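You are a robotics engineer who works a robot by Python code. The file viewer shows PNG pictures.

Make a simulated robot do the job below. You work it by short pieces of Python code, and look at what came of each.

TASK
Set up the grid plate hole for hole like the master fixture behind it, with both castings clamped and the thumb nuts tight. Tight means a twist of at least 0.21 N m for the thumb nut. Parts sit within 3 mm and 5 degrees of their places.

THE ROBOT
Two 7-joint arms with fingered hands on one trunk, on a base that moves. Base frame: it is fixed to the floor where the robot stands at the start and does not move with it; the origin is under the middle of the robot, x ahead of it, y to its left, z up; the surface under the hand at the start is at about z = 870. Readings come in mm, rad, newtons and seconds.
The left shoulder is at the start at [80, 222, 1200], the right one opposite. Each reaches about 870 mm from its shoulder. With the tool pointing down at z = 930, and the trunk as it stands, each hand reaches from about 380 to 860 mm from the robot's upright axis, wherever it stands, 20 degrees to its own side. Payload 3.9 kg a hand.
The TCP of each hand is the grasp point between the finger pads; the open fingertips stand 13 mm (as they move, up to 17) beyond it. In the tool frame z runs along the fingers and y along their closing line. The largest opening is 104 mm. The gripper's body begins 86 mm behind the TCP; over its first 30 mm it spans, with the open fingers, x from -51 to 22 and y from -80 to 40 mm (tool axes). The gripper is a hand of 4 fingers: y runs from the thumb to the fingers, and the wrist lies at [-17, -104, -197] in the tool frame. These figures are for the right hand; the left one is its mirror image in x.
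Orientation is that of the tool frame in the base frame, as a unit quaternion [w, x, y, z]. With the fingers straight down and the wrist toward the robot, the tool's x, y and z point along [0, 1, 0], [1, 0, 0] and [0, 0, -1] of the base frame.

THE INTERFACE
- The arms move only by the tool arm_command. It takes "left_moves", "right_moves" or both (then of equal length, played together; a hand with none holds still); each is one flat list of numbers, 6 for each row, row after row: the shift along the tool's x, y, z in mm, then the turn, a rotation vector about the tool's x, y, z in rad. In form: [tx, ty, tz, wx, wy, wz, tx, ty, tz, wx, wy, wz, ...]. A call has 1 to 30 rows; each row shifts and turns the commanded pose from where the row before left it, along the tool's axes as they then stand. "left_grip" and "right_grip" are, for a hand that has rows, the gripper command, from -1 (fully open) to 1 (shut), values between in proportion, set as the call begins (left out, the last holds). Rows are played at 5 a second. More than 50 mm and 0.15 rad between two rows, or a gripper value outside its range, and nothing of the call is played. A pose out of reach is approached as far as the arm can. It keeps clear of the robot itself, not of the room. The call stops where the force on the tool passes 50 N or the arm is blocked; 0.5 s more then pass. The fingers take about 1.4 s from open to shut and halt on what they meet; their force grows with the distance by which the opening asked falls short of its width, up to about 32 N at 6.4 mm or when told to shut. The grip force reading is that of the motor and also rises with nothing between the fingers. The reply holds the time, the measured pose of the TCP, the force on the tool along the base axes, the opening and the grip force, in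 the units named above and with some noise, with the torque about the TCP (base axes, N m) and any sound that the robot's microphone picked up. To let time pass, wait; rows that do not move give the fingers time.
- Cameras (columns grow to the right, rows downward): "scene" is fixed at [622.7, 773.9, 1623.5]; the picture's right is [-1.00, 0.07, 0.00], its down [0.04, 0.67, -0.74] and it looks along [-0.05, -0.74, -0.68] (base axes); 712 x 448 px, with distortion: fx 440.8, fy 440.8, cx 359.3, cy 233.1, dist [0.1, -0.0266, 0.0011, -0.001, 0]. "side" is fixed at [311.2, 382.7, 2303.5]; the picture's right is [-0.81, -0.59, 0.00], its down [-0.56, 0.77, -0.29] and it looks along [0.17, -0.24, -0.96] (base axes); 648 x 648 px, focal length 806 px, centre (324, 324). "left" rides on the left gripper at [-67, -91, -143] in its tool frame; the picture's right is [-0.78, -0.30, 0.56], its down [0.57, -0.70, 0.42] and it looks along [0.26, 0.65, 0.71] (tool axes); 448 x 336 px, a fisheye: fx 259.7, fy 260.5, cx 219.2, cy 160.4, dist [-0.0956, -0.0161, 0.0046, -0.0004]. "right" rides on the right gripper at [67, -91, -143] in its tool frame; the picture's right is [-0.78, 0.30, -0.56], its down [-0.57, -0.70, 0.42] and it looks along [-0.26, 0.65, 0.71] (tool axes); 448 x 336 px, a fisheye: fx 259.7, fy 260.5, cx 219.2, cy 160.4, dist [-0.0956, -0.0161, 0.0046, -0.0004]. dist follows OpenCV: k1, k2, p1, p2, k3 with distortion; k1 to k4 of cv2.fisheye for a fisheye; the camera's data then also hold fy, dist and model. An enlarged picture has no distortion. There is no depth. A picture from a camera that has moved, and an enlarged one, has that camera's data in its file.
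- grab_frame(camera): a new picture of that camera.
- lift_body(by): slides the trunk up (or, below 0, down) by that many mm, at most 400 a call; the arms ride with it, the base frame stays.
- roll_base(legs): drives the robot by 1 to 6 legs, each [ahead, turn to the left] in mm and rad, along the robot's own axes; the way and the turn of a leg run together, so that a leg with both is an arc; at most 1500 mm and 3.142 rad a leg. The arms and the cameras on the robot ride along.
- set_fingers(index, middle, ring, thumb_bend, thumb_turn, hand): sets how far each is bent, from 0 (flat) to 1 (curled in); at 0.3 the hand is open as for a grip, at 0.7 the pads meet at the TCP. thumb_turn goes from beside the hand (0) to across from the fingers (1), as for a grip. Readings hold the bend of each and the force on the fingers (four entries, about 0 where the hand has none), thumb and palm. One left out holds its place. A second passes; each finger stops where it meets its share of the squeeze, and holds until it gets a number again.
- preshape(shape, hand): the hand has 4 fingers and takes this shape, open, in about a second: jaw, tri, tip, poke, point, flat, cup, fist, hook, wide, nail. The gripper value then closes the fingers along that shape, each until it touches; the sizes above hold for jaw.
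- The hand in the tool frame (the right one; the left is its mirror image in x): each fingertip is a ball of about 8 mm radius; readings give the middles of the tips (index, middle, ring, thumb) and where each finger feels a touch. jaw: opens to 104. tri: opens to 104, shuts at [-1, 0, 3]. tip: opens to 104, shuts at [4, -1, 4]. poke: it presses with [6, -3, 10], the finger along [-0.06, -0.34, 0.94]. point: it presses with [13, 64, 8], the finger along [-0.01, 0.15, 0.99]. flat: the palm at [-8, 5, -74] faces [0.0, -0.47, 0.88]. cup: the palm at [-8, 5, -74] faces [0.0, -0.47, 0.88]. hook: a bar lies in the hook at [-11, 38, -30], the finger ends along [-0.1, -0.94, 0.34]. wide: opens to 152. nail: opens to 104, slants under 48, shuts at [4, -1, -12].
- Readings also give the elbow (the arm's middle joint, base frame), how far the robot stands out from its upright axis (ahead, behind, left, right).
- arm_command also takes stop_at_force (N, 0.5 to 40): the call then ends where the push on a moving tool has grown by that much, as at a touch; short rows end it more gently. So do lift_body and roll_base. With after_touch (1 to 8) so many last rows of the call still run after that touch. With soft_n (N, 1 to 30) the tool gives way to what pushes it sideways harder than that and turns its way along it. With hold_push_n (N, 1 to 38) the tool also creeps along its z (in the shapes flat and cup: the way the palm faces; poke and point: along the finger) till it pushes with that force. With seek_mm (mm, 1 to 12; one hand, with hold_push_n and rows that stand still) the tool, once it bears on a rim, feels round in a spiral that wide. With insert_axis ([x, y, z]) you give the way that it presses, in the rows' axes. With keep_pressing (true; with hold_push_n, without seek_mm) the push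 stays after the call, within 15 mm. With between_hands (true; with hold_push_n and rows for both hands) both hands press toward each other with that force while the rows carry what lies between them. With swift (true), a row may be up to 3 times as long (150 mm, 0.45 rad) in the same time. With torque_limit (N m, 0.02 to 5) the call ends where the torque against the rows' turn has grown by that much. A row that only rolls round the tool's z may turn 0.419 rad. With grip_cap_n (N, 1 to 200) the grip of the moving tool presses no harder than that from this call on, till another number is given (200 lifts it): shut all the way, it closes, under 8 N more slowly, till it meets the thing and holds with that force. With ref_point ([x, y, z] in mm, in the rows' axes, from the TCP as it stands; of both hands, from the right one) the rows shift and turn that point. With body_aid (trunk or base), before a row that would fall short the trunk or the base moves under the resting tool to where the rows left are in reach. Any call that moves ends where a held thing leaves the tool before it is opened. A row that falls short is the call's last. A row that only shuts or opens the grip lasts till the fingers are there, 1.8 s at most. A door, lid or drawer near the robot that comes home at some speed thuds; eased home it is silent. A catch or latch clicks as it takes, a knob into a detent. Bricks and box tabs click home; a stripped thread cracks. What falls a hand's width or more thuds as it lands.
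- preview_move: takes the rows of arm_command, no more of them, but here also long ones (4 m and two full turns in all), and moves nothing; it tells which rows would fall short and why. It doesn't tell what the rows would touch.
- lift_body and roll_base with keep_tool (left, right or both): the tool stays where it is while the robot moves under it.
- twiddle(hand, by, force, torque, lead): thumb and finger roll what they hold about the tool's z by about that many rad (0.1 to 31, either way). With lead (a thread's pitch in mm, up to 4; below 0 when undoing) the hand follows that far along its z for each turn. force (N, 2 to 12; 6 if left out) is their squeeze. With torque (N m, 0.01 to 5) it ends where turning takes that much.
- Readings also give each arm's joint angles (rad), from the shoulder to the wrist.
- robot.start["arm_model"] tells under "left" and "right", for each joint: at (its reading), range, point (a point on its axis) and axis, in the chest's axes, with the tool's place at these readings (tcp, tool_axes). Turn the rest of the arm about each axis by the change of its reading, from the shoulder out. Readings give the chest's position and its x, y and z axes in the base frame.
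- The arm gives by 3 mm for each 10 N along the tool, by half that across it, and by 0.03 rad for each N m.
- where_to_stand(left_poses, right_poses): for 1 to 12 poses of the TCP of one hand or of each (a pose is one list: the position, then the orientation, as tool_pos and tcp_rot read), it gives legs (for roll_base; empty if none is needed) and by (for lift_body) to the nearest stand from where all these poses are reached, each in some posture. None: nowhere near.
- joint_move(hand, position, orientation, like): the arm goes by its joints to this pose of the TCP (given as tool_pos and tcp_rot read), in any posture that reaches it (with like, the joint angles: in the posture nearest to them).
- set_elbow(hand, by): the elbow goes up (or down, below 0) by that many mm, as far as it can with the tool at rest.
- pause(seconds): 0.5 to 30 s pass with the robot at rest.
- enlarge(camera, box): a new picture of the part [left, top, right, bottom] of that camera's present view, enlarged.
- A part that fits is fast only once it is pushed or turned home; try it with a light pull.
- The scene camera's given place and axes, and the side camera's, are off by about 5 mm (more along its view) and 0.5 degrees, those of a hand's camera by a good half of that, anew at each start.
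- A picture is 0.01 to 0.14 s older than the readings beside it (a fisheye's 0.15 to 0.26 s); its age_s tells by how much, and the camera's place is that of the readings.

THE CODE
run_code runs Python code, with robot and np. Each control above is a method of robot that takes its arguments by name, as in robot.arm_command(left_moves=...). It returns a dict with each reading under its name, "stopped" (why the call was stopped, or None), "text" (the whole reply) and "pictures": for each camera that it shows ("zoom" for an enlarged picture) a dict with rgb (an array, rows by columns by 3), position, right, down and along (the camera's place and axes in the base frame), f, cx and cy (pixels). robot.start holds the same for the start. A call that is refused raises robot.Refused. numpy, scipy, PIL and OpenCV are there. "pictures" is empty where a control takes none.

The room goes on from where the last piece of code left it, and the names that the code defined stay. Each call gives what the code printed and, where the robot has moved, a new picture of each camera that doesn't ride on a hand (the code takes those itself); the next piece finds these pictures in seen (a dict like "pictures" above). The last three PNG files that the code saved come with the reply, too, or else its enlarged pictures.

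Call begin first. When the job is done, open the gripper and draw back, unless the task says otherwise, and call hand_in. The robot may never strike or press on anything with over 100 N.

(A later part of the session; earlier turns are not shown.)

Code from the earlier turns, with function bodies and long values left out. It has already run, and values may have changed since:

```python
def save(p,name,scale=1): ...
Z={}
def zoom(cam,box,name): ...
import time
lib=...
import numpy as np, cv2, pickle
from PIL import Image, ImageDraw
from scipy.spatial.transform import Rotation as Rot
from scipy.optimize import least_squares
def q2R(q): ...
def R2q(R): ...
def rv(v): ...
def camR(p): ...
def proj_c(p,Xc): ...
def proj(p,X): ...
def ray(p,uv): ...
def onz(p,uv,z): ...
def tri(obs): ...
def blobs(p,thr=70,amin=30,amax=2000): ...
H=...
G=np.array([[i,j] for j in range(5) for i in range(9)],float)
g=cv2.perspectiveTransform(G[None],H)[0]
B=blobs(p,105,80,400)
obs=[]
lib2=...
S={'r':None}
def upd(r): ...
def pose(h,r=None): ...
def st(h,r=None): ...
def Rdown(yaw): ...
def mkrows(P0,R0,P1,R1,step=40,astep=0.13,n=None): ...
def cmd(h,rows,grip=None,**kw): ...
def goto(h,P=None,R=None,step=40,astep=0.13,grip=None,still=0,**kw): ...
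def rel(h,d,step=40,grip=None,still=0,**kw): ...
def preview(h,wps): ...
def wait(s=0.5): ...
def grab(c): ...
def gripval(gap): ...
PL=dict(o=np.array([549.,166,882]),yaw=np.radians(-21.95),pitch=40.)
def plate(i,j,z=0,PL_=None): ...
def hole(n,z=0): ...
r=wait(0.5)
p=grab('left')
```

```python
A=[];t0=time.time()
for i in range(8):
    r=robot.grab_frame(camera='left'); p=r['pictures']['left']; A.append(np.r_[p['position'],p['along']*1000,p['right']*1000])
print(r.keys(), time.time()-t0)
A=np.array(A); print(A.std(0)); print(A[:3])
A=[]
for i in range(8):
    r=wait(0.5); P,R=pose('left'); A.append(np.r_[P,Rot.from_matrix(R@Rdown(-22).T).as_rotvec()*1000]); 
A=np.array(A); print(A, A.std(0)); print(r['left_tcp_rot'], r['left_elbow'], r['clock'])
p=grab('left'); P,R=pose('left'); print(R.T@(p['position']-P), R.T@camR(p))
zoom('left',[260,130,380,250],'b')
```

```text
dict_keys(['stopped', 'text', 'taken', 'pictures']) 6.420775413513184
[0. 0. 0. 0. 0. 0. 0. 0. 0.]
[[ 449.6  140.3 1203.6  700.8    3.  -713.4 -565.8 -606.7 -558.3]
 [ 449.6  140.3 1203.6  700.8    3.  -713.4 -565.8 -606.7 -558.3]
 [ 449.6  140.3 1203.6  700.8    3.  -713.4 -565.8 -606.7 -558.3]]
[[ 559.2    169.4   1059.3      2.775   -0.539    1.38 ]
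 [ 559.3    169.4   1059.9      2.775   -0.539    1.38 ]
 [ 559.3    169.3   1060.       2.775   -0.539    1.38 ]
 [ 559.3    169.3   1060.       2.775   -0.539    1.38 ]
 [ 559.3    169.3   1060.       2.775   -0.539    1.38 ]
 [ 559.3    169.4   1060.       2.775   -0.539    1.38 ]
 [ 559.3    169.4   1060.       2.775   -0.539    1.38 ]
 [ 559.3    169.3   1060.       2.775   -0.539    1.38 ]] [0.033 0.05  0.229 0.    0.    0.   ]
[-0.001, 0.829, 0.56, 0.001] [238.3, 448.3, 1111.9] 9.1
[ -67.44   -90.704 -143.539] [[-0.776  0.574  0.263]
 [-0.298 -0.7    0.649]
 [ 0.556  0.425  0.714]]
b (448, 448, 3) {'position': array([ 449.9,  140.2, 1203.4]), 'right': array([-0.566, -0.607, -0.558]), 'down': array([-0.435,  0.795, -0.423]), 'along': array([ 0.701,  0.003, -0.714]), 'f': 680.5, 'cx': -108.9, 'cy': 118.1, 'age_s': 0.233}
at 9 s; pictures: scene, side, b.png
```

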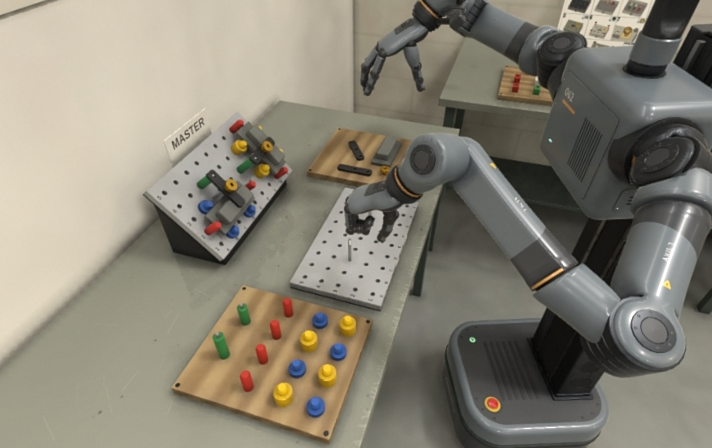

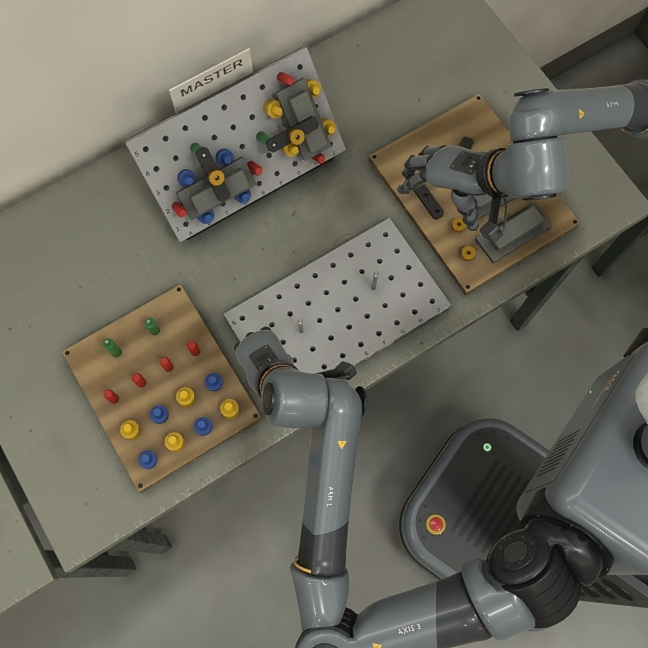

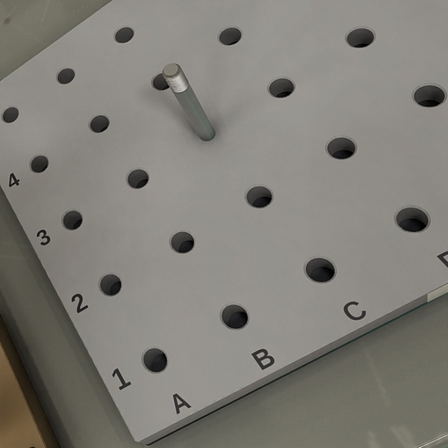

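```python
lib3 = r'''
CORR={c:np.zeros(6) for c in ['left','right','side','scene']}
def fix(p,c=None,corr=None):
    c=c or p['cam']; x=CORR[c] if corr is None else corr
    R=camR(p); q=dict(p); q['position']=p['position']+R@x[:3]; R2=R@rv(x[3:6]); q['right'],q['down'],q['along']=R2.T; return q
def enl(c,box):
    p=dict(robot.enlarge(camera=c,box=[float(b) for b in box])['pictures']['zoom']); p['cam']=c
    if c in ('left','right'): p['tool']=pose(c); p['tips']=np.array(S['r'][c+'_fingertips'])
    return p
def grab(c):
    p=dict(robot.grab_frame(camera=c)['pictures'][c]); p['cam']=c
    if c in ('left','right'): p['tool']=pose(c); p['tips']=np.array(S['r'][c+'_fingertips'])
    return p
def ortho(p,C,half,res,ax=None):
    n=int(2*half/res)+1; s=(np.arange(n)-(n-1)/2)*res
    ex,ey=ax if ax is not None else (np.array([0,-1.,0]),np.array([-1.,0,0]))
    X=np.array(C)[None,None]+s[None,:,None]*ex+s[:,None,None]*ey
    uv=proj(p,X.reshape(-1,3)).reshape(n,n,2).astype(np.float32)
    im=cv2.remap(p['rgb'],uv[...,0]-0.5,uv[...,1]-0.5,cv2.INTER_CUBIC,borderValue=(255,0,255))
    return im,(lambda u,v: np.array(C)+(u-(n-1)/2)*res*ex+(v-(n-1)/2)*res*ey)
def fitcirc(pts):
    A=np.c_[2*pts,np.ones(len(pts))]; s=np.linalg.lstsq(A,(pts**2).sum(1),rcond=None)[0]
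    r=np.sqrt(s[2]+s[0]**2+s[1]**2); return s[:2],r,np.std(np.linalg.norm(pts-s[:2],axis=1))
def findholes(p0,half=16,skip=('C3','G3')):
    p=fix(p0); out=[]; h,w=p['rgb'].shape[:2]
    for j in range(5):
        for i in range(9):
            if 'ABCDEFGHJ'[i]+str(j+1) in skip: continue
            C=plate(i,j)
            if (C-p['position'])@p['along']<20: continue
            uv=proj(p,C)[0]
            if not(8<uv[0]<w-8 and 8<uv[1]<h-8): continue
            res=0.2; im,back=ortho(p,C,half,res); g=cv2.GaussianBlur(im[...,1].astype(np.float32),(0,0),1)
            bg=np.percentile(g,65); m=(g<0.80*bg).astype(np.uint8)
            cs,_=cv2.findContours(m,cv2.RETR_EXTERNAL,cv2.CHAIN_APPROX_NONE); best=None
            for c in cs:
                if len(c)<80: continue
                cc,r,e=fitcirc(c[:,0].astype(float))
                if 3.8<r*res<6.2 and e*res<0.3 and cv2.contourArea(c)>0.85*np.pi*r*r:
                    d=np.linalg.norm(cc-half/res)
                    if best is None or d<best[0]: best=(d,cc,r*res,e*res)
            if best:
                X=back(*best[1]); out.append((i,j,proj(p,X)[0],best[2],X-C))
    return out
RAW={}
def boxfor(c,X,pad=6,minw=40):
    if c in('left','right'): p=fix(grab(c))
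    else: p=fix(dict(robot.start['pictures'][c],cam=c))
    uv=proj(p,X); h,w=p['rgb'].shape[:2]
    a=uv.min(0)-pad; b=uv.max(0)+pad; m=(a+b)/2; s=np.maximum((b-a)/2,minw/2)
    return [max(0,m[0]-s[0]),max(0,m[1]-s[1]),min(w,m[0]+s[0]),min(h,m[1]+s[1])]
def look(c,C,half=30,name=None):
    C=np.array(C,float); X=C+half*np.r_[np.eye(3),-np.eye(3)]
    p=enl(c,boxfor(c,X,0,20))
    if name: Image.fromarray(p['rgb']).save(name+'.png')
    return p
def mosaic(ims,name,cols=3,size=None):
    ims=[i['rgb'] if isinstance(i,dict) else i for i in ims]
    if size: ims=[cv2.resize(i,(int(i.shape[1]*size/i.shape[0]),size),interpolation=cv2.INTER_CUBIC) for i in ims]
    h=max(i.shape[0] for i in ims); w=max(i.shape[1] for i in ims); cols=min(cols,len(ims)); rows=-(-len(ims)//cols)
    M=np.zeros((rows*h,cols*w,3),np.uint8)
    for k,i in enumerate(ims): M[k//cols*h:k//cols*h+i.shape[0],k%cols*w:k%cols*w+i.shape[1]]=i
    Image.fromarray(M).save(name+'.png')
'''
open('lib3.py','w').write(lib3); exec(lib3)
CAL=[]
def calshot(c,boxes):
    for b in boxes:
        p=enl(c,b); o=findholes(p); 
        if o: print(c,b,len(o),'r %.2f'%np.mean([x[3] for x in o]),np.mean([x[4] for x in o],0),np.std([x[4] for x in o],0))
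        CAL.append(p)
LB=[[230,40,350,160],[240,150,360,270],[320,90,440,210]]
calshot('left',LB)
for P,yaw in [([600,130,1020],-22),([590,90,1020],-65),([560,100,1020],20),([560,0,1030],-30),([520,170,990],-10)]:
    pv=preview('left',[(P,Rdown(yaw))])['text']
    if 'every row' not in pv: print(pv); continue
    goto('left',P,Rdown(yaw)); wait(1); st('left'); print(S['r']['left_elbow'])
    calshot('left',LB)
mosaic(CAL[3:],'a',cols=6,size=260)
```

```text
left [230, 40, 350, 160] 7 r 5.18 [-5.535 -4.346  0.   ] [1.334 1.377 0.   ]
left [240, 150, 360, 270] 13 r 5.21 [-3.837 -7.957  0.   ] [2.053 1.621 0.   ]
left [320, 90, 440, 210] 29 r 5.24 [-1.959 -1.92   0.   ] [2.036 3.17  0.   ]
left t 10.9 P [ 599.9  130.4 1020. ] yaw -22.0 zax [ 0.001 -0.004 -1.   ] F [0.4, 1.3, -0.5] M [-0.02, 0.0, 0.0] gap 30.3 gf 0.0 ff [0.0, 0.0, 0.1, 0.1, 0.1, 0.0] stop None
[272.3, 415.9, 1092.1]
left [230, 40, 350, 160] 4 r 5.11 [-4.707 -4.089  0.   ] [0.927 1.339 0.   ]
left [240, 150, 360, 270] 13 r 5.17 [-3.304 -8.417  0.   ] [2.385 2.092 0.   ]
left [320, 90, 440, 210] 22 r 5.17 [-0.595 -1.607  0.   ] [2.252 3.549 0.   ]
left t 13.5 P [ 590.1   91.5 1022.3] yaw -64.8 zax [ 0.003  0.003 -1.   ] F [-0.8, -0.2, 0.2] M [0.02, -0.02, 0.01] gap 30.3 gf 0.1 ff [0.0, 0.1, 0.0, 0.0, 0.0, 0.0] stop None
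[295.5, 396.0, 1104.0]
left [230, 40, 350, 160] 17 r 5.15 [-2.604 -0.109  0.   ] [2.328 2.275 0.   ]
left [240, 150, 360, 270] 18 r 5.16 [-3.733 -6.647  0.   ] [2.428 2.538 0.   ]
left [320, 90, 440, 210] 15 r 5.23 [ 0.439 -2.115  0.   ] [1.457 3.505 0.   ]
left t 17.5 P [ 560.2   99.5 1018. ] yaw 19.7 zax [-0.002  0.001 -1.   ] F [-0.5, -0.4, 0.1] M [-0.03, 0.01, 0.02] gap 30.3 gf 0.1 ff [0.1, 0.0, 0.0, 0.0, 0.0, 0.1] stop None
[306.5, 365.0, 1077.3]
left [230, 40, 350, 160] 4 r 5.30 [-8.054 -7.459  0.   ] [0.669 2.044 0.   ]
left [240, 150, 360, 270] 12 r 5.28 [-3.953 -8.949  0.   ] [2.206 2.009 0.   ]
left [320, 90, 440, 210] 13 r 5.20 [-4.683 -3.409  0.   ] [1.856 2.515 0.   ]
left t 20.2 P [ 561.5    0.5 1031.3] yaw -29.7 zax [-0.003  0.001 -1.   ] F [0.7, 0.0, 0.4] M [-0.01, 0.0, 0.01] gap 30.3 gf 0.1 ff [0.0, 0.0, 0.0, 0.0, 0.0, 0.0] stop None
[320.3, 351.1, 1090.8]
left [230, 40, 350, 160] 4 r 5.13 [-4.617 -1.605  0.   ] [0.901 1.326 0.   ]
left [240, 150, 360, 270] 13 r 5.18 [-3.846 -7.17   0.   ] [1.896 2.334 0.   ]
left [320, 90, 440, 210] 14 r 5.19 [-1.051 -2.828  0.   ] [2.483 2.112 0.   ]
left t 22.7 P [520.7 169.3 988.9] yaw -10.2 zax [-0.    -0.003 -1.   ] F [0.3, 0.1, 0.3] M [-0.02, 0.04, -0.02] gap 30.3 gf 0.1 ff [0.0, 0.0, 0.0, 0.0, 0.0, 0.1] stop None
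[204.2, 460.6, 1090.5]
left [230, 40, 350, 160] 10 r 5.10 [-9.277 -3.608  0.   ] [1.869 2.627 0.   ]
left [240, 150, 360, 270] 7 r 5.18 [-6.407 -8.241  0.   ] [1.673 1.588 0.   ]
left [320, 90, 440, 210] 19 r 5.14 [-5.458 -0.467  0.   ] [2.587 2.791 0.   ]
at 23 s; pictures: scene, side, a.png
```

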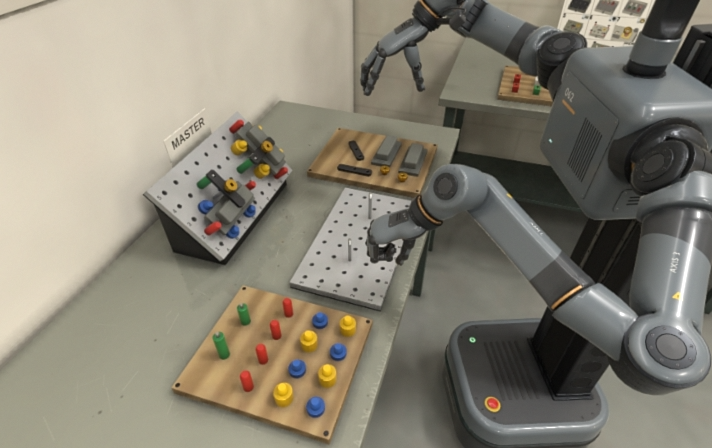

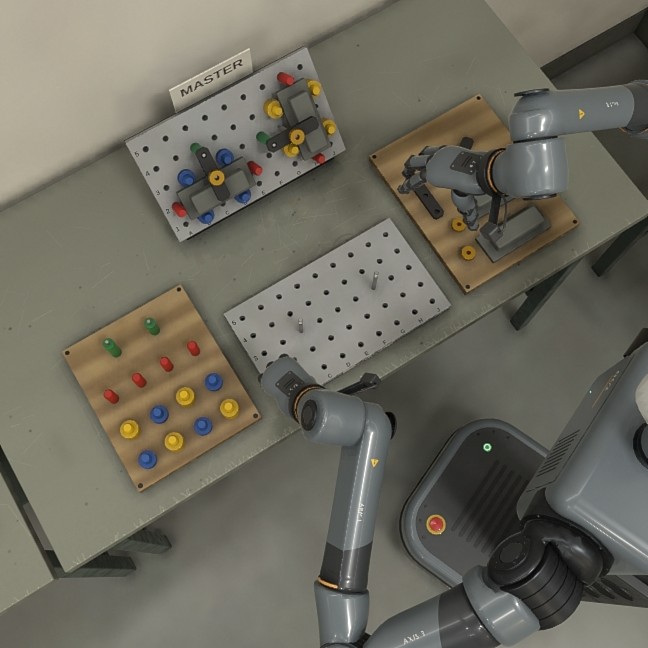

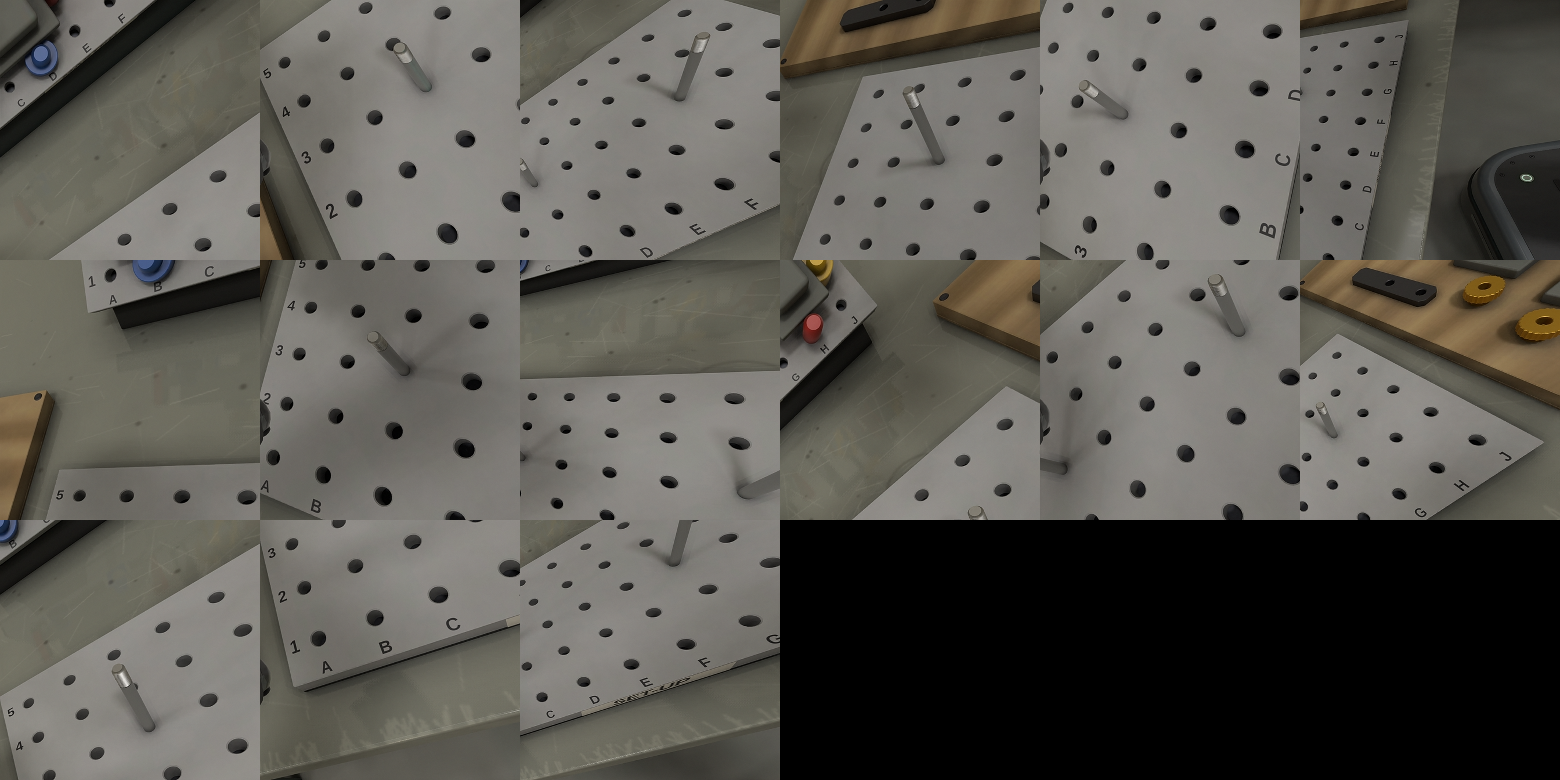

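```python
def tilt(R,v): return R@rv(np.radians(v))
for P,R in [([560,150,1030],tilt(Rdown(-25),[-22,0,0])),([560,120,1030],tilt(Rdown(-25),[18,0,0])),([560,160,1030],tilt(Rdown(-25),[0,-22,0])),([570,90,1040],tilt(Rdown(-25),[0,20,0]))]:
    pv=preview('left',[(P,R)])['text']
    if 'every row' not in pv: print(pv); continue
    goto('left',P,R); wait(1); st('left'); print(S['r']['left_elbow'])
    calshot('left',LB)
goto('left',[590,400,1060],Rdown(-22)); wait(0.5); st('left')
upd(robot.preshape(shape='tip',hand='right')); cmd('right',[[0]*6],grip=gripval(30))
RB=[[448-b[2]-10,b[1],448-b[0]-10,b[3]] for b in LB]
for P,R in [([500,-170,1060],Rdown(-22)),([530,-130,1030],Rdown(25)),([530,-100,1030],Rdown(-45)),([600,-20,1030],Rdown(0)),([520,-150,1030],tilt(Rdown(0),[-22,0,0])),([520,-120,1030],tilt(Rdown(0),[18,0,0])),([520,-160,1030],tilt(Rdown(0),[0,22,0])),([520,-100,1040],tilt(Rdown(0),[0,-20,0]))]:
    pv=preview('right',[(P,R)])['text']
    if 'every row' not in pv: print(pv); continue
    goto('right',P,R); wait(1); st('right'); print(S['r']['right_elbow'])
    calshot('right',RB)
```

```text
left t 24.8 P [ 559.7  149.9 1030.5] yaw -24.9 zax [ 0.338 -0.157 -0.928] F [0.3, 0.0, 0.2] M [-0.02, -0.03, -0.02] gap 30.3 gf 0.0 ff [0.0, 0.0, 0.0, 0.0, 0.0, 0.1] stop None
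[169.0, 469.1, 1079.2]
left [230, 40, 350, 160] 1 r 5.10 [-10.252  -0.564   0.   ] [0. 0. 0.]
left [240, 150, 360, 270] 10 r 5.11 [-9.035 -6.253  0.   ] [1.625 2.467 0.   ]
left [320, 90, 440, 210] 24 r 5.14 [-6.574 -0.53   0.   ] [2.301 3.445 0.   ]
left t 27.6 P [ 559.3  121.7 1029.3] yaw -24.6 zax [-0.282  0.132 -0.95 ] F [0.7, 0.3, -0.2] M [-0.01, -0.01, -0.01] gap 30.3 gf 0.1 ff [0.0, 0.0, 0.1, 0.1, 0.0, 0.0] stop None
[308.0, 398.1, 1135.1]
left [230, 40, 350, 160] 15 r 5.17 [-4.859 -3.093  0.   ] [1.838 2.531 0.   ]
left [240, 150, 360, 270] 10 r 5.19 [-2.246 -8.433  0.   ] [1.656 2.113 0.   ]
left [320, 90, 440, 210] 18 r 5.23 [-0.537 -0.758  0.   ] [2.262 2.803 0.   ]
left t 30.0 P [ 559.   159.7 1029.9] yaw -25.1 zax [-0.155 -0.342 -0.927] F [0.3, -0.3, 0.4] M [-0.04, 0.01, -0.02] gap 30.3 gf 0.0 ff [0.1, 0.0, 0.0, 0.1, 0.1, 0.1] stop None
[217.7, 460.0, 1094.3]
left [230, 40, 350, 160] 9 r 5.17 [-5.897  0.534  0.   ] [1.419 2.409 0.   ]
left [240, 150, 360, 270] 18 r 5.17 [-3.591 -4.046  0.   ] [2.114 2.673 0.   ]
left [320, 90, 440, 210] 21 r 5.23 [-1.606  1.655  0.   ] [2.314 2.887 0.   ]
left t 32.6 P [ 569.3   88.7 1039.1] yaw -24.9 zax [ 0.141  0.31  -0.94 ] F [-0.1, 0.0, 0.3] M [0.02, -0.01, 0.03] gap 30.3 gf 0.0 ff [0.0, 0.0, 0.1, 0.0, 0.1, 0.0] stop None
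[310.2, 389.3, 1126.4]
left [230, 40, 350, 160] 6 r 5.18 [-6.803 -7.059  0.   ] [1.016 1.65  0.   ]
left [240, 150, 360, 270] 4 r 5.25 [ -5.673 -10.341   0.   ] [2.173 0.928 0.   ]
left [320, 90, 440, 210] 19 r 5.20 [-3.328 -6.497  0.   ] [2.191 2.614 0.   ]
left t 35.2 P [ 593.5  400.6 1060.2] yaw -22.2 zax [-0.004  0.002 -1.   ] F [-0.3, -0.7, -0.3] M [0.0, -0.01, 0.0] gap 30.3 gf 0.0 ff [0.0, 0.0, 0.0, 0.0, 0.0, 0.0] stop None
right t 40.4 P [ 500.1 -169.  1061.4] yaw -21.9 zax [ 0.002  0.001 -1.   ] F [0.6, -0.2, -0.1] M [0.01, 0.02, 0.02] gap 27.9 gf 0.0 ff [0.0, 0.0, 0.1, 0.0, 0.0, 0.0] stop None
[258.9, -454.3, 1203.9]
right [88, 40, 208, 160] 1 r 5.22 [ -7.887 -10.028   0.   ] [0. 0. 0.]
right [78, 150, 198, 270] 10 r 5.25 [-5.062 -7.551  0.   ] [1.754 1.336 0.   ]
Traceback (most recent call last):
  File "code10", line 15, in <module>
    calshot('right',RB)
    ~~~~~~~^^^^^^^^^^^^
  File "code9", line 70, in calshot
    p=enl(c,b); o=findholes(p);
Refused: -2.0 is not a number from 0 to 448
at 40 s; pictures: scene, side, 102_zoom.png, 110_zoom.png, 111_zoom.png
```

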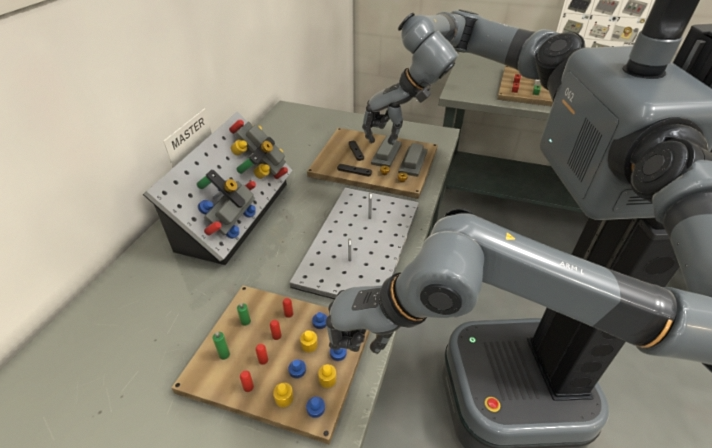

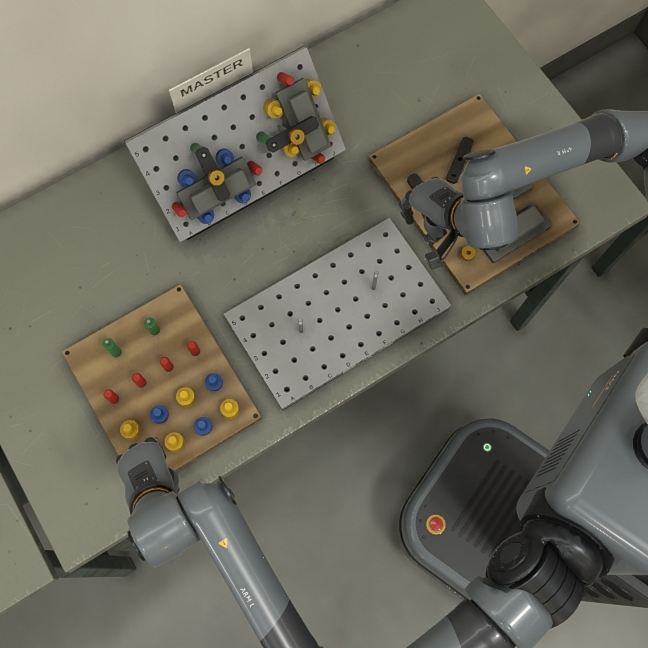

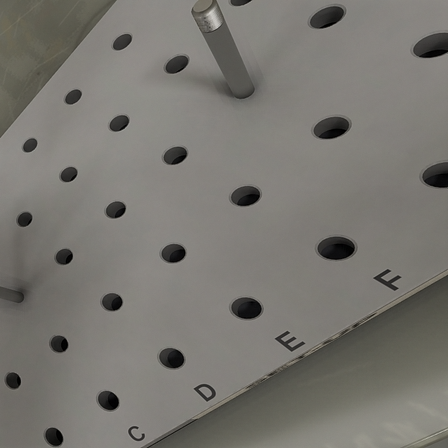

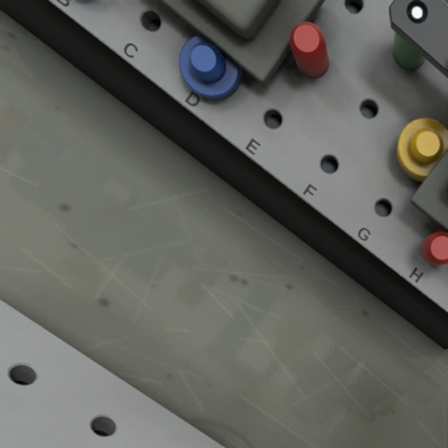

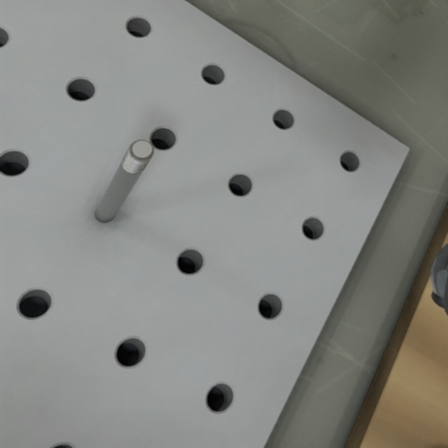

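```python
RB[2]=[4,90,124,210]
calshot('right',RB[2:])
for P,R in [([530,-130,1030],Rdown(25)),([530,-100,1030],Rdown(-45)),([600,-20,1030],Rdown(0)),([520,-150,1030],tilt(Rdown(0),[-22,0,0])),([520,-120,1030],tilt(Rdown(0),[18,0,0])),([520,-160,1030],tilt(Rdown(0),[0,22,0])),([520,-100,1040],tilt(Rdown(0),[0,-20,0]))]:
    pv=preview('right',[(P,R)])['text']
    if 'every row' not in pv: print(pv); continue
    goto('right',P,R); wait(1); st('right'); print(S['r']['right_elbow'])
    calshot('right',RB)
goto('right',[450,-250,1100],Rdown(0)); wait(0.5)
for c in ['side','scene']:
    for C in [hole('B3'),hole('E3'),hole('H3')]:
        p=look(c,C,100); CAL.append(p); o=findholes(p,19); print(c,len(o),np.mean([x[4] for x in o],0))
mosaic(CAL[-6:],'a',3,400)
```

```text
right [4, 90, 124, 210] 7 r 5.26 [ -5.549 -10.346   0.   ] [1.992 1.07  0.   ]
right t 43.2 P [ 529.7 -129.5 1028. ] yaw 24.9 zax [ 0.002 -0.001 -1.   ] F [-0.5, 1.0, 0.3] M [-0.01, -0.01, -0.01] gap 27.9 gf 0.0 ff [0.0, 0.0, 0.1, 0.1, 0.0, 0.1] stop None
[244.3, -464.6, 1182.7]
right [78, 150, 198, 270] 10 r 5.22 [-3.863 -9.262  0.   ] [1.913 1.577 0.   ]
right [4, 90, 124, 210] 2 r 5.18 [ -0.656 -11.222   0.   ] [0.894 0.19  0.   ]
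right t 46.6 P [ 529.9 -100.8 1031.4] yaw -45.0 zax [-0.002 -0.001 -1.   ] F [0.2, -1.0, -0.8] M [0.01, 0.03, -0.03] gap 27.9 gf 0.0 ff [0.0, 0.1, 0.0, 0.1, 0.0, 0.1] stop None
[342.5, -366.0, 1206.1]
right [78, 150, 198, 270] 14 r 5.21 [-4.94  -7.035  0.   ] [2.037 1.819 0.   ]
right [4, 90, 124, 210] 9 r 5.23 [-6.488 -9.453  0.   ] [1.479 1.416 0.   ]
right t 49.5 P [ 599.5  -20.6 1029.4] yaw -0.3 zax [-0.003  0.003 -1.   ] F [0.0, -1.3, 0.3] M [0.0, 0.02, 0.05] gap 27.9 gf 0.0 ff [0.0, 0.0, 0.0, 0.1, 0.1, 0.0] stop None
[349.3, -348.4, 1216.4]
right [78, 150, 198, 270] 12 r 5.17 [-4.902 -8.439  0.   ] [1.92  2.003 0.   ]
right [4, 90, 124, 210] 3 r 5.23 [ -3.468 -10.072   0.   ] [1.479 0.923 0.   ]
right t 51.9 P [ 520.7 -153.  1030.1] yaw 0.4 zax [ 0.374 -0.    -0.928] F [-0.2, 0.4, 0.3] M [0.0, 0.0, 0.0] gap 27.9 gf 0.1 ff [0.0, 0.0, 0.0, 0.0, 0.0, 0.0] stop None
[214.0, -476.2, 1244.9]
right [78, 150, 198, 270] 7 r 5.18 [-9.471 -8.739  0.   ] [1.002 1.925 0.   ]
right [4, 90, 124, 210] 4 r 5.17 [ -9.123 -10.875   0.   ] [1.254 0.842 0.   ]
right t 54.7 P [ 520.2 -117.9 1030.6] yaw -0.1 zax [-0.307 -0.003 -0.952] F [0.1, 0.4, 0.7] M [0.02, -0.01, 0.02] gap 27.9 gf 0.0 ff [0.0, 0.0, 0.0, 0.1, 0.0, 0.0] stop None
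[295.0, -422.3, 1230.5]
right [88, 40, 208, 160] 6 r 5.15 [ -5.559 -10.445   0.   ] [1.397 1.124 0.   ]
right [78, 150, 198, 270] 11 r 5.24 [-0.191 -8.47   0.   ] [1.831 1.736 0.   ]
right [4, 90, 124, 210] 3 r 5.23 [  0.186 -10.655   0.   ] [1.001 0.65  0.   ]
right t 56.9 P [ 518.9 -158.3 1028.2] yaw 0.2 zax [-0.003  0.38  -0.925] F [0.2, 0.0, 0.2] M [0.0, -0.01, 0.0] gap 27.9 gf 0.1 ff [0.1, 0.1, 0.0, 0.1, 0.0, 0.0] stop None
[183.5, -491.2, 1247.2]
right [78, 150, 198, 270] 6 r 5.20 [ -5.881 -10.706   0.   ] [2.418 0.757 0.   ]
right t 59.6 P [ 521.9 -100.2 1039.6] yaw -0.1 zax [-0.    -0.345 -0.939] F [-0.6, -0.7, -0.8] M [-0.03, -0.01, -0.01] gap 27.9 gf 0.0 ff [0.1, 0.1, 0.1, 0.0, 0.0, 0.0] stop None
[331.1, -382.0, 1243.1]
right [88, 40, 208, 160] 5 r 5.20 [-9.095 -9.351  0.   ] [0.887 1.459 0.   ]
right [78, 150, 198, 270] 12 r 5.15 [-5.432 -5.05   0.   ] [1.765 1.829 0.   ]
right [4, 90, 124, 210] 13 r 5.18 [-5.6   -9.354  0.   ] [2.453 1.851 0.   ]
side 13 [-1.66   6.169  0.   ]
side 13 [-1.308  7.46   0.   ]
side 12 [-0.693  8.69   0.   ]
scene 17 [ 4.392 -3.265  0.   ]
scene 25 [ 5.109 -2.526  0.   ]
scene 20 [ 5.396 -2.017  0.   ]
at 62 s; pictures: scene, side, a.png
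```

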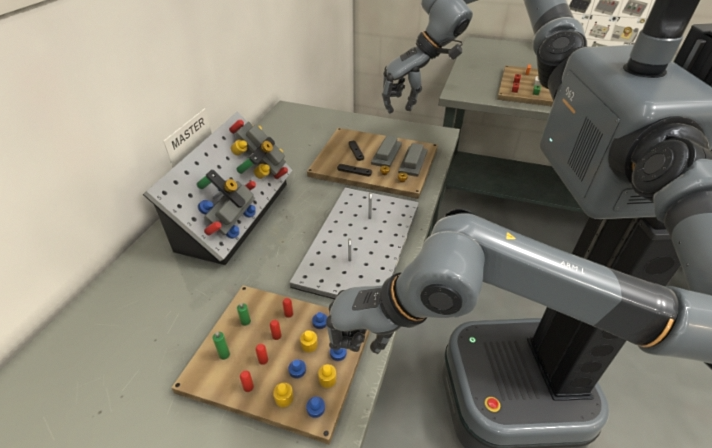

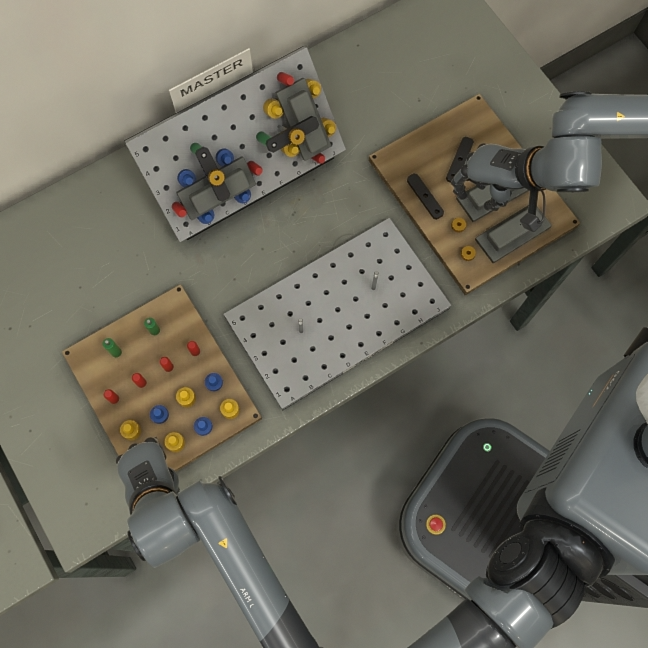

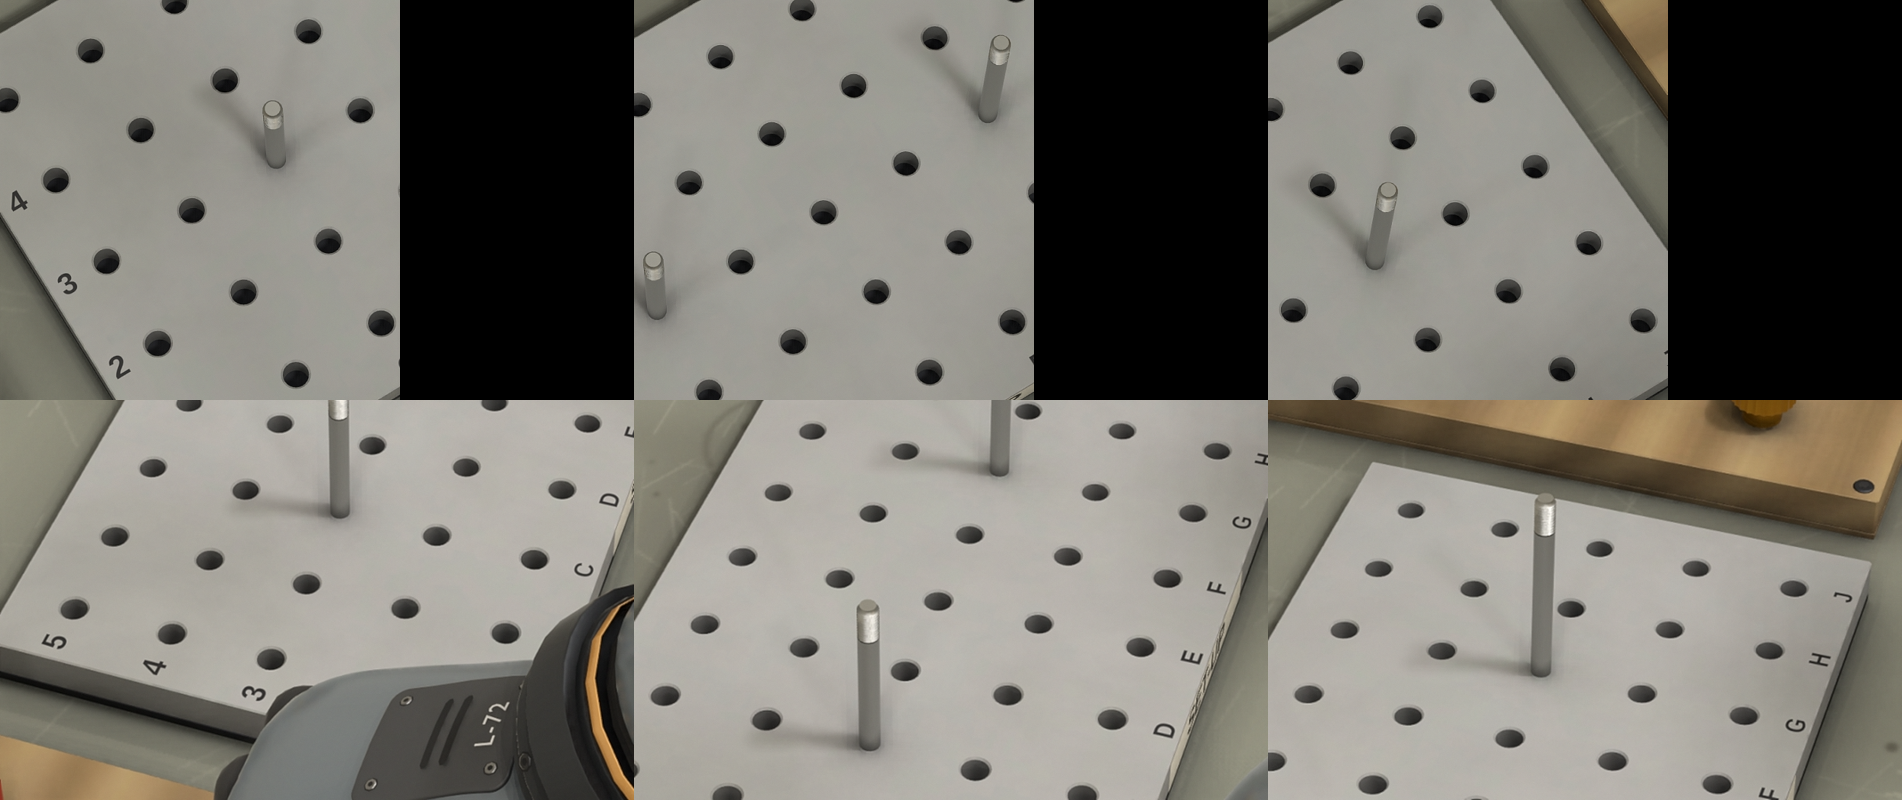

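```python
OBS=[(p,findholes(p,19)) for p in CAL]; OBS=[(p,o) for p,o in OBS if o]
cams=['left','right','side','scene']
def unpack(x): return dict(o=x[:3],yaw=x[3],pitch=x[4]),{c:x[5+6*k:11+6*k] for k,c in enumerate(cams)}
def resid(x,ret=False,fixp=False):
    q,C=unpack(x); out=[]
    for p,o in OBS:
        pf=fix(p,corr=C[p['cam']]); X=np.array([plate(a[0],a[1],0,q) for a in o]); d=ray(pf,[a[2] for a in o])
        v=X-pf['position']; e=v-d*(v*d).sum(1)[:,None]; out.append(e)
    if ret: return out
    pri=np.concatenate([np.r_[C[c][:3]/(4 if c in cams[:2] else 8),C[c][3:]/0.008] for c in cams])*0.3
    return np.r_[np.concatenate(out).ravel(),pri,(q['pitch']-40)*(1000 if fixp else 0)]
x0=np.r_[PL['o'],PL['yaw'],40,np.zeros(24)]
for fp in [False,True]:
    s=least_squares(resid,x0,x_scale='jac',loss='soft_l1',f_scale=0.5,kwargs=dict(fixp=fp)); q,C=unpack(s.x); print(q,np.degrees(q['yaw'])); 
    for c in cams: print(c,C[c][:3],np.degrees(C[c][3:]))
    print('rms',np.sqrt((s.fun**2).mean()))
for (p,o),e in zip(OBS,resid(s.x,True)): print(p['cam'],p['position'],len(o),e.mean(0),e.std(0))
```

```text
{'o': array([546.759, 156.366, 871.596]), 'yaw': np.float64(-0.3847635240333488), 'pitch': np.float64(39.72722750373701)} -22.045326037691304
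left [ 2.3   -0.789 -4.736] [-0.169 -0.259  0.202]
right [-2.993 -3.335 -2.617] [-0.407  0.161 -0.3  ]
side [ 1.241 -4.286  7.852] [0.155 0.344 0.06 ]
scene [0.927 0.568 8.294] [-0.149  0.327 -0.025]
rms 1.7587066196347112
{'o': array([546.8  , 157.202, 870.835]), 'yaw': np.float64(-0.38475726191547094), 'pitch': np.float64(39.999869752632115)} -22.044967244766088
left [ 1.796 -0.614 -5.816] [-0.151 -0.252  0.196]
right [-3.192 -3.704 -4.003] [-0.457  0.355 -0.38 ]
side [ 0.867 -3.954 -1.469] [0.166 0.353 0.059]
scene [0.695 0.805 1.657] [-0.147  0.327 -0.025]
rms 1.7624840640797288
left [ 449.9  140.2 1203.4] 7 [-0.408  0.624 -0.495] [0.102 0.032 0.078]
left [ 449.9  140.2 1203.4] 13 [-0.383  0.589 -0.266] [0.15 0.06 0.14]
left [ 449.9  140.2 1203.4] 29 [-0.237  0.448 -0.288] [0.073 0.193 0.122]
left [ 491.8  101.6 1163.8] 4 [-0.785  0.093 -0.433] [0.034 0.112 0.063]
left [ 491.8  101.6 1163.8] 13 [-0.954  0.311 -0.418] [0.099 0.123 0.153]
left [ 491.8  101.6 1163.8] 22 [-0.976 -0.125 -0.06 ] [0.159 0.337 0.235]
left [ 490.6  142.4 1164.7] 17 [-0.312  0.059 -0.126] [0.129 0.044 0.104]
left [ 490.6  142.4 1164.7] 18 [-0.06   0.034 -0.051] [0.175 0.076 0.072]
left [ 490.6  142.4 1164.7] 15 [-0.179 -0.023  0.035] [0.187 0.047 0.057]
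left [ 498.3    5.8 1160.7] 4 [ 0.246 -0.865  0.017] [0.083 0.045 0.156]
left [ 498.3    5.8 1160.7] 13 [ 0.316 -0.69  -0.078] [0.105 0.112 0.086]
left [ 498.3    5.8 1160.7] 13 [ 0.404 -0.78   0.269] [0.089 0.155 0.171]
left [ 450.4  -12.6 1173.3] 4 [-0.46  -1.205  0.366] [0.036 0.05  0.131]
left [ 450.4  -12.6 1173.3] 12 [-0.414 -1.024 -0.088] [0.093 0.126 0.132]
left [ 450.4  -12.6 1173.3] 14 [-0.495 -1.208  0.375] [0.112 0.108 0.181]
left [ 419.5  117.9 1132.1] 12 [ 0.115  0.327 -0.046] [0.184 0.089 0.09 ]
left [ 419.5  117.9 1132.1] 7 [0.262 0.344 0.118] [0.142 0.111 0.039]
left [ 419.5  117.9 1132.1] 19 [0.386 0.254 0.062] [0.116 0.169 0.051]
left [ 405.5  145.9 1129.4] 1 [0.875 0.343 0.528] [0. 0. 0.]
left [ 405.5  145.9 1129.4] 12 [0.955 0.149 0.702] [0.263 0.161 0.09 ]
left [ 405.5  145.9 1129.4] 24 [1.173 0.221 0.533] [0.243 0.125 0.124]
left [ 492.8   77.3 1193.3] 15 [ 0.223 -0.666  0.276] [0.105 0.078 0.127]
left [ 492.8   77.3 1193.3] 10 [ 0.374 -0.669  0.03 ] [0.062 0.076 0.081]
left [ 492.8   77.3 1193.3] 18 [ 0.338 -0.824  0.424] [0.085 0.162 0.201]
left [ 472.2  188.9 1187.4] 9 [0.349 0.212 0.013] [0.073 0.158 0.054]
left [ 472.2  188.9 1187.4] 18 [ 0.56   0.413 -0.023] [0.126 0.157 0.069]
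left [ 472.2  188.9 1187.4] 21 [0.392 0.033 0.081] [0.185 0.206 0.142]
left [ 440.2   23.4 1151.6] 6 [-0.213  0.961 -0.326] [0.181 0.035 0.036]
left [ 440.2   23.4 1151.6] 11 [-0.522  0.885 -0.173] [0.155 0.103 0.211]
left [ 440.2   23.4 1151.6] 20 [-0.047  0.942 -0.16 ] [0.113 0.189 0.145]
right [ 439.7  -72.  1206.2] 1 [ 0.064 -0.5    0.066] [0. 0. 0.]
right [ 439.7  -72.  1206.2] 10 [-0.03  -0.546  0.102] [0.088 0.243 0.064]
right [ 439.7  -72.  1206.2] 16 [ 0.044 -0.434  0.034] [0.278 0.329 0.179]
right [ 420.  -107.6 1171.8] 2 [-3.386 -8.869 -9.277] [2.318 9.853 8.736]
right [ 420.  -107.6 1171.8] 16 [-1.394  0.549 -0.575] [0.099 0.285 0.212]
right [ 420.  -107.6 1171.8] 8 [-2.89  -4.137 -4.761] [2.464 8.042 7.721]
right [ 513.    10.5 1175.3] 14 [ 0.48  -0.243  0.122] [0.157 0.21  0.097]
right [ 513.    10.5 1175.3] 13 [ 0.559 -0.15   0.245] [0.25  0.221 0.156]
right [ 509.4   47.2 1173.2] 2 [0.392 0.279 0.267] [0.083 0.005 0.063]
right [ 509.4   47.2 1173.2] 13 [-0.034 -0.365  0.061] [0.15  0.251 0.052]
right [ 509.4   47.2 1173.2] 10 [-0.045 -0.085  0.052] [0.318 0.343 0.14 ]
right [ 382.8  -86.9 1128.8] 9 [0.051 0.282 0.019] [0.091 0.271 0.13 ]
right [ 382.8  -86.9 1128.8] 11 [ 0.094 -1.756 -1.392] [0.189 6.101 4.615]
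right [ 478.7  -50.1 1194.4] 10 [-0.485 -0.371 -0.168] [0.473 0.272 0.16 ]
right [ 478.7  -50.1 1194.4] 12 [-1.416 -0.161 -0.038] [0.202 0.197 0.155]
right [ 478.7  -50.1 1194.4] 8 [-0.893  0.043 -0.034] [0.49  0.156 0.076]
right [ 429.6 -149.3 1186.6] 1 [ -0.815 -20.533 -16.862] [0. 0. 0.]
right [ 429.6 -149.3 1186.6] 13 [ 0.334 -0.361  0.069] [0.155 0.2   0.14 ]
right [ 429.6 -149.3 1186.6] 5 [ -3.04  -14.875 -14.155] [2.758 7.419 7.097]
right [ 431.7   11.3 1151.6] 7 [0.655 0.447 0.51 ] [0.357 0.37  0.386]
right [ 431.7   11.3 1151.6] 12 [-0.073  0.12  -0.125] [0.094 0.301 0.204]
right [ 431.7   11.3 1151.6] 18 [0.234 0.229 0.188] [0.384 0.364 0.245]
side [ 311.2  382.7 2303.5] 13 [-0.02   0.009 -0.006] [0.04  0.042 0.009]
side [ 311.2  382.7 2303.5] 13 [ 0.066 -0.022  0.016] [0.041 0.034 0.008]
side [ 311.2  382.7 2303.5] 12 [-0.051  0.013 -0.01 ] [0.07  0.045 0.013]
scene [ 622.7  773.9 1623.5] 17 [ 0.03  -0.029  0.024] [0.049 0.019 0.02 ]
scene [ 622.7  773.9 1623.5] 25 [-0.066  0.008  0.003] [0.057 0.034 0.042]
scene [ 622.7  773.9 1623.5] 20 [ 0.056  0.016 -0.025] [0.045 0.033 0.039]
at 62 s; pictures: none, as the robot has not moved
```

```python
PL.update(q); CORR.update(C)
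OBS=[(p,[a for a in findholes(p,11) if np.linalg.norm(a[4])<4]) for p in CAL]; OBS=[(p,o) for p,o in OBS if o]
for fp in [False,True]:
    s=least_squares(resid,s.x,x_scale='jac',loss='soft_l1',f_scale=1,kwargs=dict(fixp=fp)); q,C=unpack(s.x); print(q,np.degrees(q['yaw'])); 
    for c in cams: print(c,C[c][:3],np.degrees(C[c][3:]))
    print('rms',np.sqrt((s.fun**2).mean()))
PL.update(q); CORR.update(C)
# per-pose PnP residual
from collections import OrderedDict
grp=OrderedDict()
for p,o in OBS: grp.setdefault((p['cam'],tuple(p['position'])),[]).append((p,o))
def pnp(lst,w=0.02):
    c=lst[0][0]['cam']
    def f(x):
        out=[]
        for p,o in lst:
            pf=fix(p); R=camR(pf); pf['position']=pf['position']+x[:3]; R2=rv(x[3:])@R; pf['right'],pf['down'],pf['along']=R2.T
            X=np.array([plate(a[0],a[1]) for a in o]); d=ray(pf,[a[2] for a in o]); v=X-pf['position']; out.append(v-d*(v*d).sum(1)[:,None])
        return np.r_[np.concatenate(out).ravel(),w*x[:3],w*x[3:]*300]
    s=least_squares(f,np.zeros(6),x_scale='jac',loss='soft_l1',f_scale=0.2); return s.x,np.sqrt((s.fun**2).mean())
for k,l in grp.items():
    x,e=pnp(l); print(k[0],np.array(k[1]),x[:3],np.degrees(x[3:]),'rms %.3f'%e)
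```

```text
{'o': array([546.958, 156.44 , 871.335]), 'yaw': np.float64(-0.383694151161535), 'pitch': np.float64(39.71851612642857)} -21.98405548541059
left [ 2.468 -0.689 -4.422] [-0.19  -0.311  0.159]
right [-1.581 -0.196 -2.581] [ 0.139 -0.074 -0.034]
side [ 1.449 -4.184  8.438] [0.16  0.322 0.001]
scene [1.432 0.893 8.617] [-0.148  0.28  -0.064]
rms 0.4349591086243377
{'o': array([547.005, 157.469, 870.461]), 'yaw': np.float64(-0.38350040188192935), 'pitch': np.float64(39.99976858930748)} -21.972954469405487
left [ 2.013 -0.496 -5.531] [-0.19  -0.327  0.157]
right [-1.232 -0.379 -3.743] [ 0.113 -0.009 -0.084]
side [ 1.022 -3.725 -1.127] [ 0.17   0.329 -0.01 ]
scene [1.315 1.324 1.709] [-0.146  0.273 -0.072]
rms 0.4706722611447783
left [ 449.9  140.2 1203.4] [2.144 1.611 0.029] [-0.155  0.383 -0.063] rms 0.038
left [ 491.8  101.6 1163.8] [0.632 2.445 0.331] [-0.358  0.308 -0.071] rms 0.045
left [ 490.6  142.4 1164.7] [2.315 0.224 0.394] [ 0.039  0.394 -0.138] rms 0.030
left [ 498.3    5.8 1160.7] [1.727 1.318 0.97 ] [-0.382  0.23  -0.063] rms 0.059
left [ 450.4  -12.6 1173.3] [1.677 0.854 0.882] [-0.312  0.372 -0.071] rms 0.046
left [ 419.5  117.9 1132.1] [2.236 1.803 0.423] [-0.252  0.337 -0.12 ] rms 0.039
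left [ 405.5  145.9 1129.4] [3.155 1.498 0.469] [-0.133  0.259 -0.222] rms 0.037
left [ 492.8   77.3 1193.3] [2.601 1.356 0.029] [-0.36   0.354 -0.04 ] rms 0.044
left [ 472.2  188.9 1187.4] [2.681 2.109 0.046] [-0.224  0.289 -0.138] rms 0.040
left [ 440.2   23.4 1151.6] [1.913 2.403 0.792] [-0.255  0.428 -0.039] rms 0.058
right [ 439.7  -72.  1206.2] [ 0.864 -3.354 -0.193] [0.363 0.15  0.111] rms 0.037
right [ 420.  -107.6 1171.8] [ 0.995 -1.793  0.857] [0.334 0.422 0.111] rms 0.052
right [ 513.    10.5 1175.3] [ 0.056 -2.285  0.401] [ 0.394 -0.08   0.054] rms 0.041
right [ 509.4   47.2 1173.2] [ 1.066 -2.564  1.478] [0.389 0.249 0.106] rms 0.042
right [ 382.8  -86.9 1128.8] [ 1.423 -2.063  0.779] [0.354 0.26  0.154] rms 0.047
right [ 478.7  -50.1 1194.4] [ 0.235 -2.887  0.78 ] [ 0.45   0.229 -0.128] rms 0.046
right [ 429.6 -149.3 1186.6] [ 1.483 -2.742  0.067] [0.3   0.179 0.124] rms 0.048
right [ 431.7   11.3 1151.6] [ 0.984 -1.8    1.675] [ 0.422  0.175 -0.035] rms 0.047
side [ 311.2  382.7 2303.5] [1.126 0.083 0.125] [-0.003  0.043 -0.004] rms 0.046
scene [ 622.7  773.9 1623.5] [ 0.045 -0.023 -0.054] [-0.001  0.003 -0.001] rms 0.054
at 62 s; pictures: none, as the robot has not moved
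```

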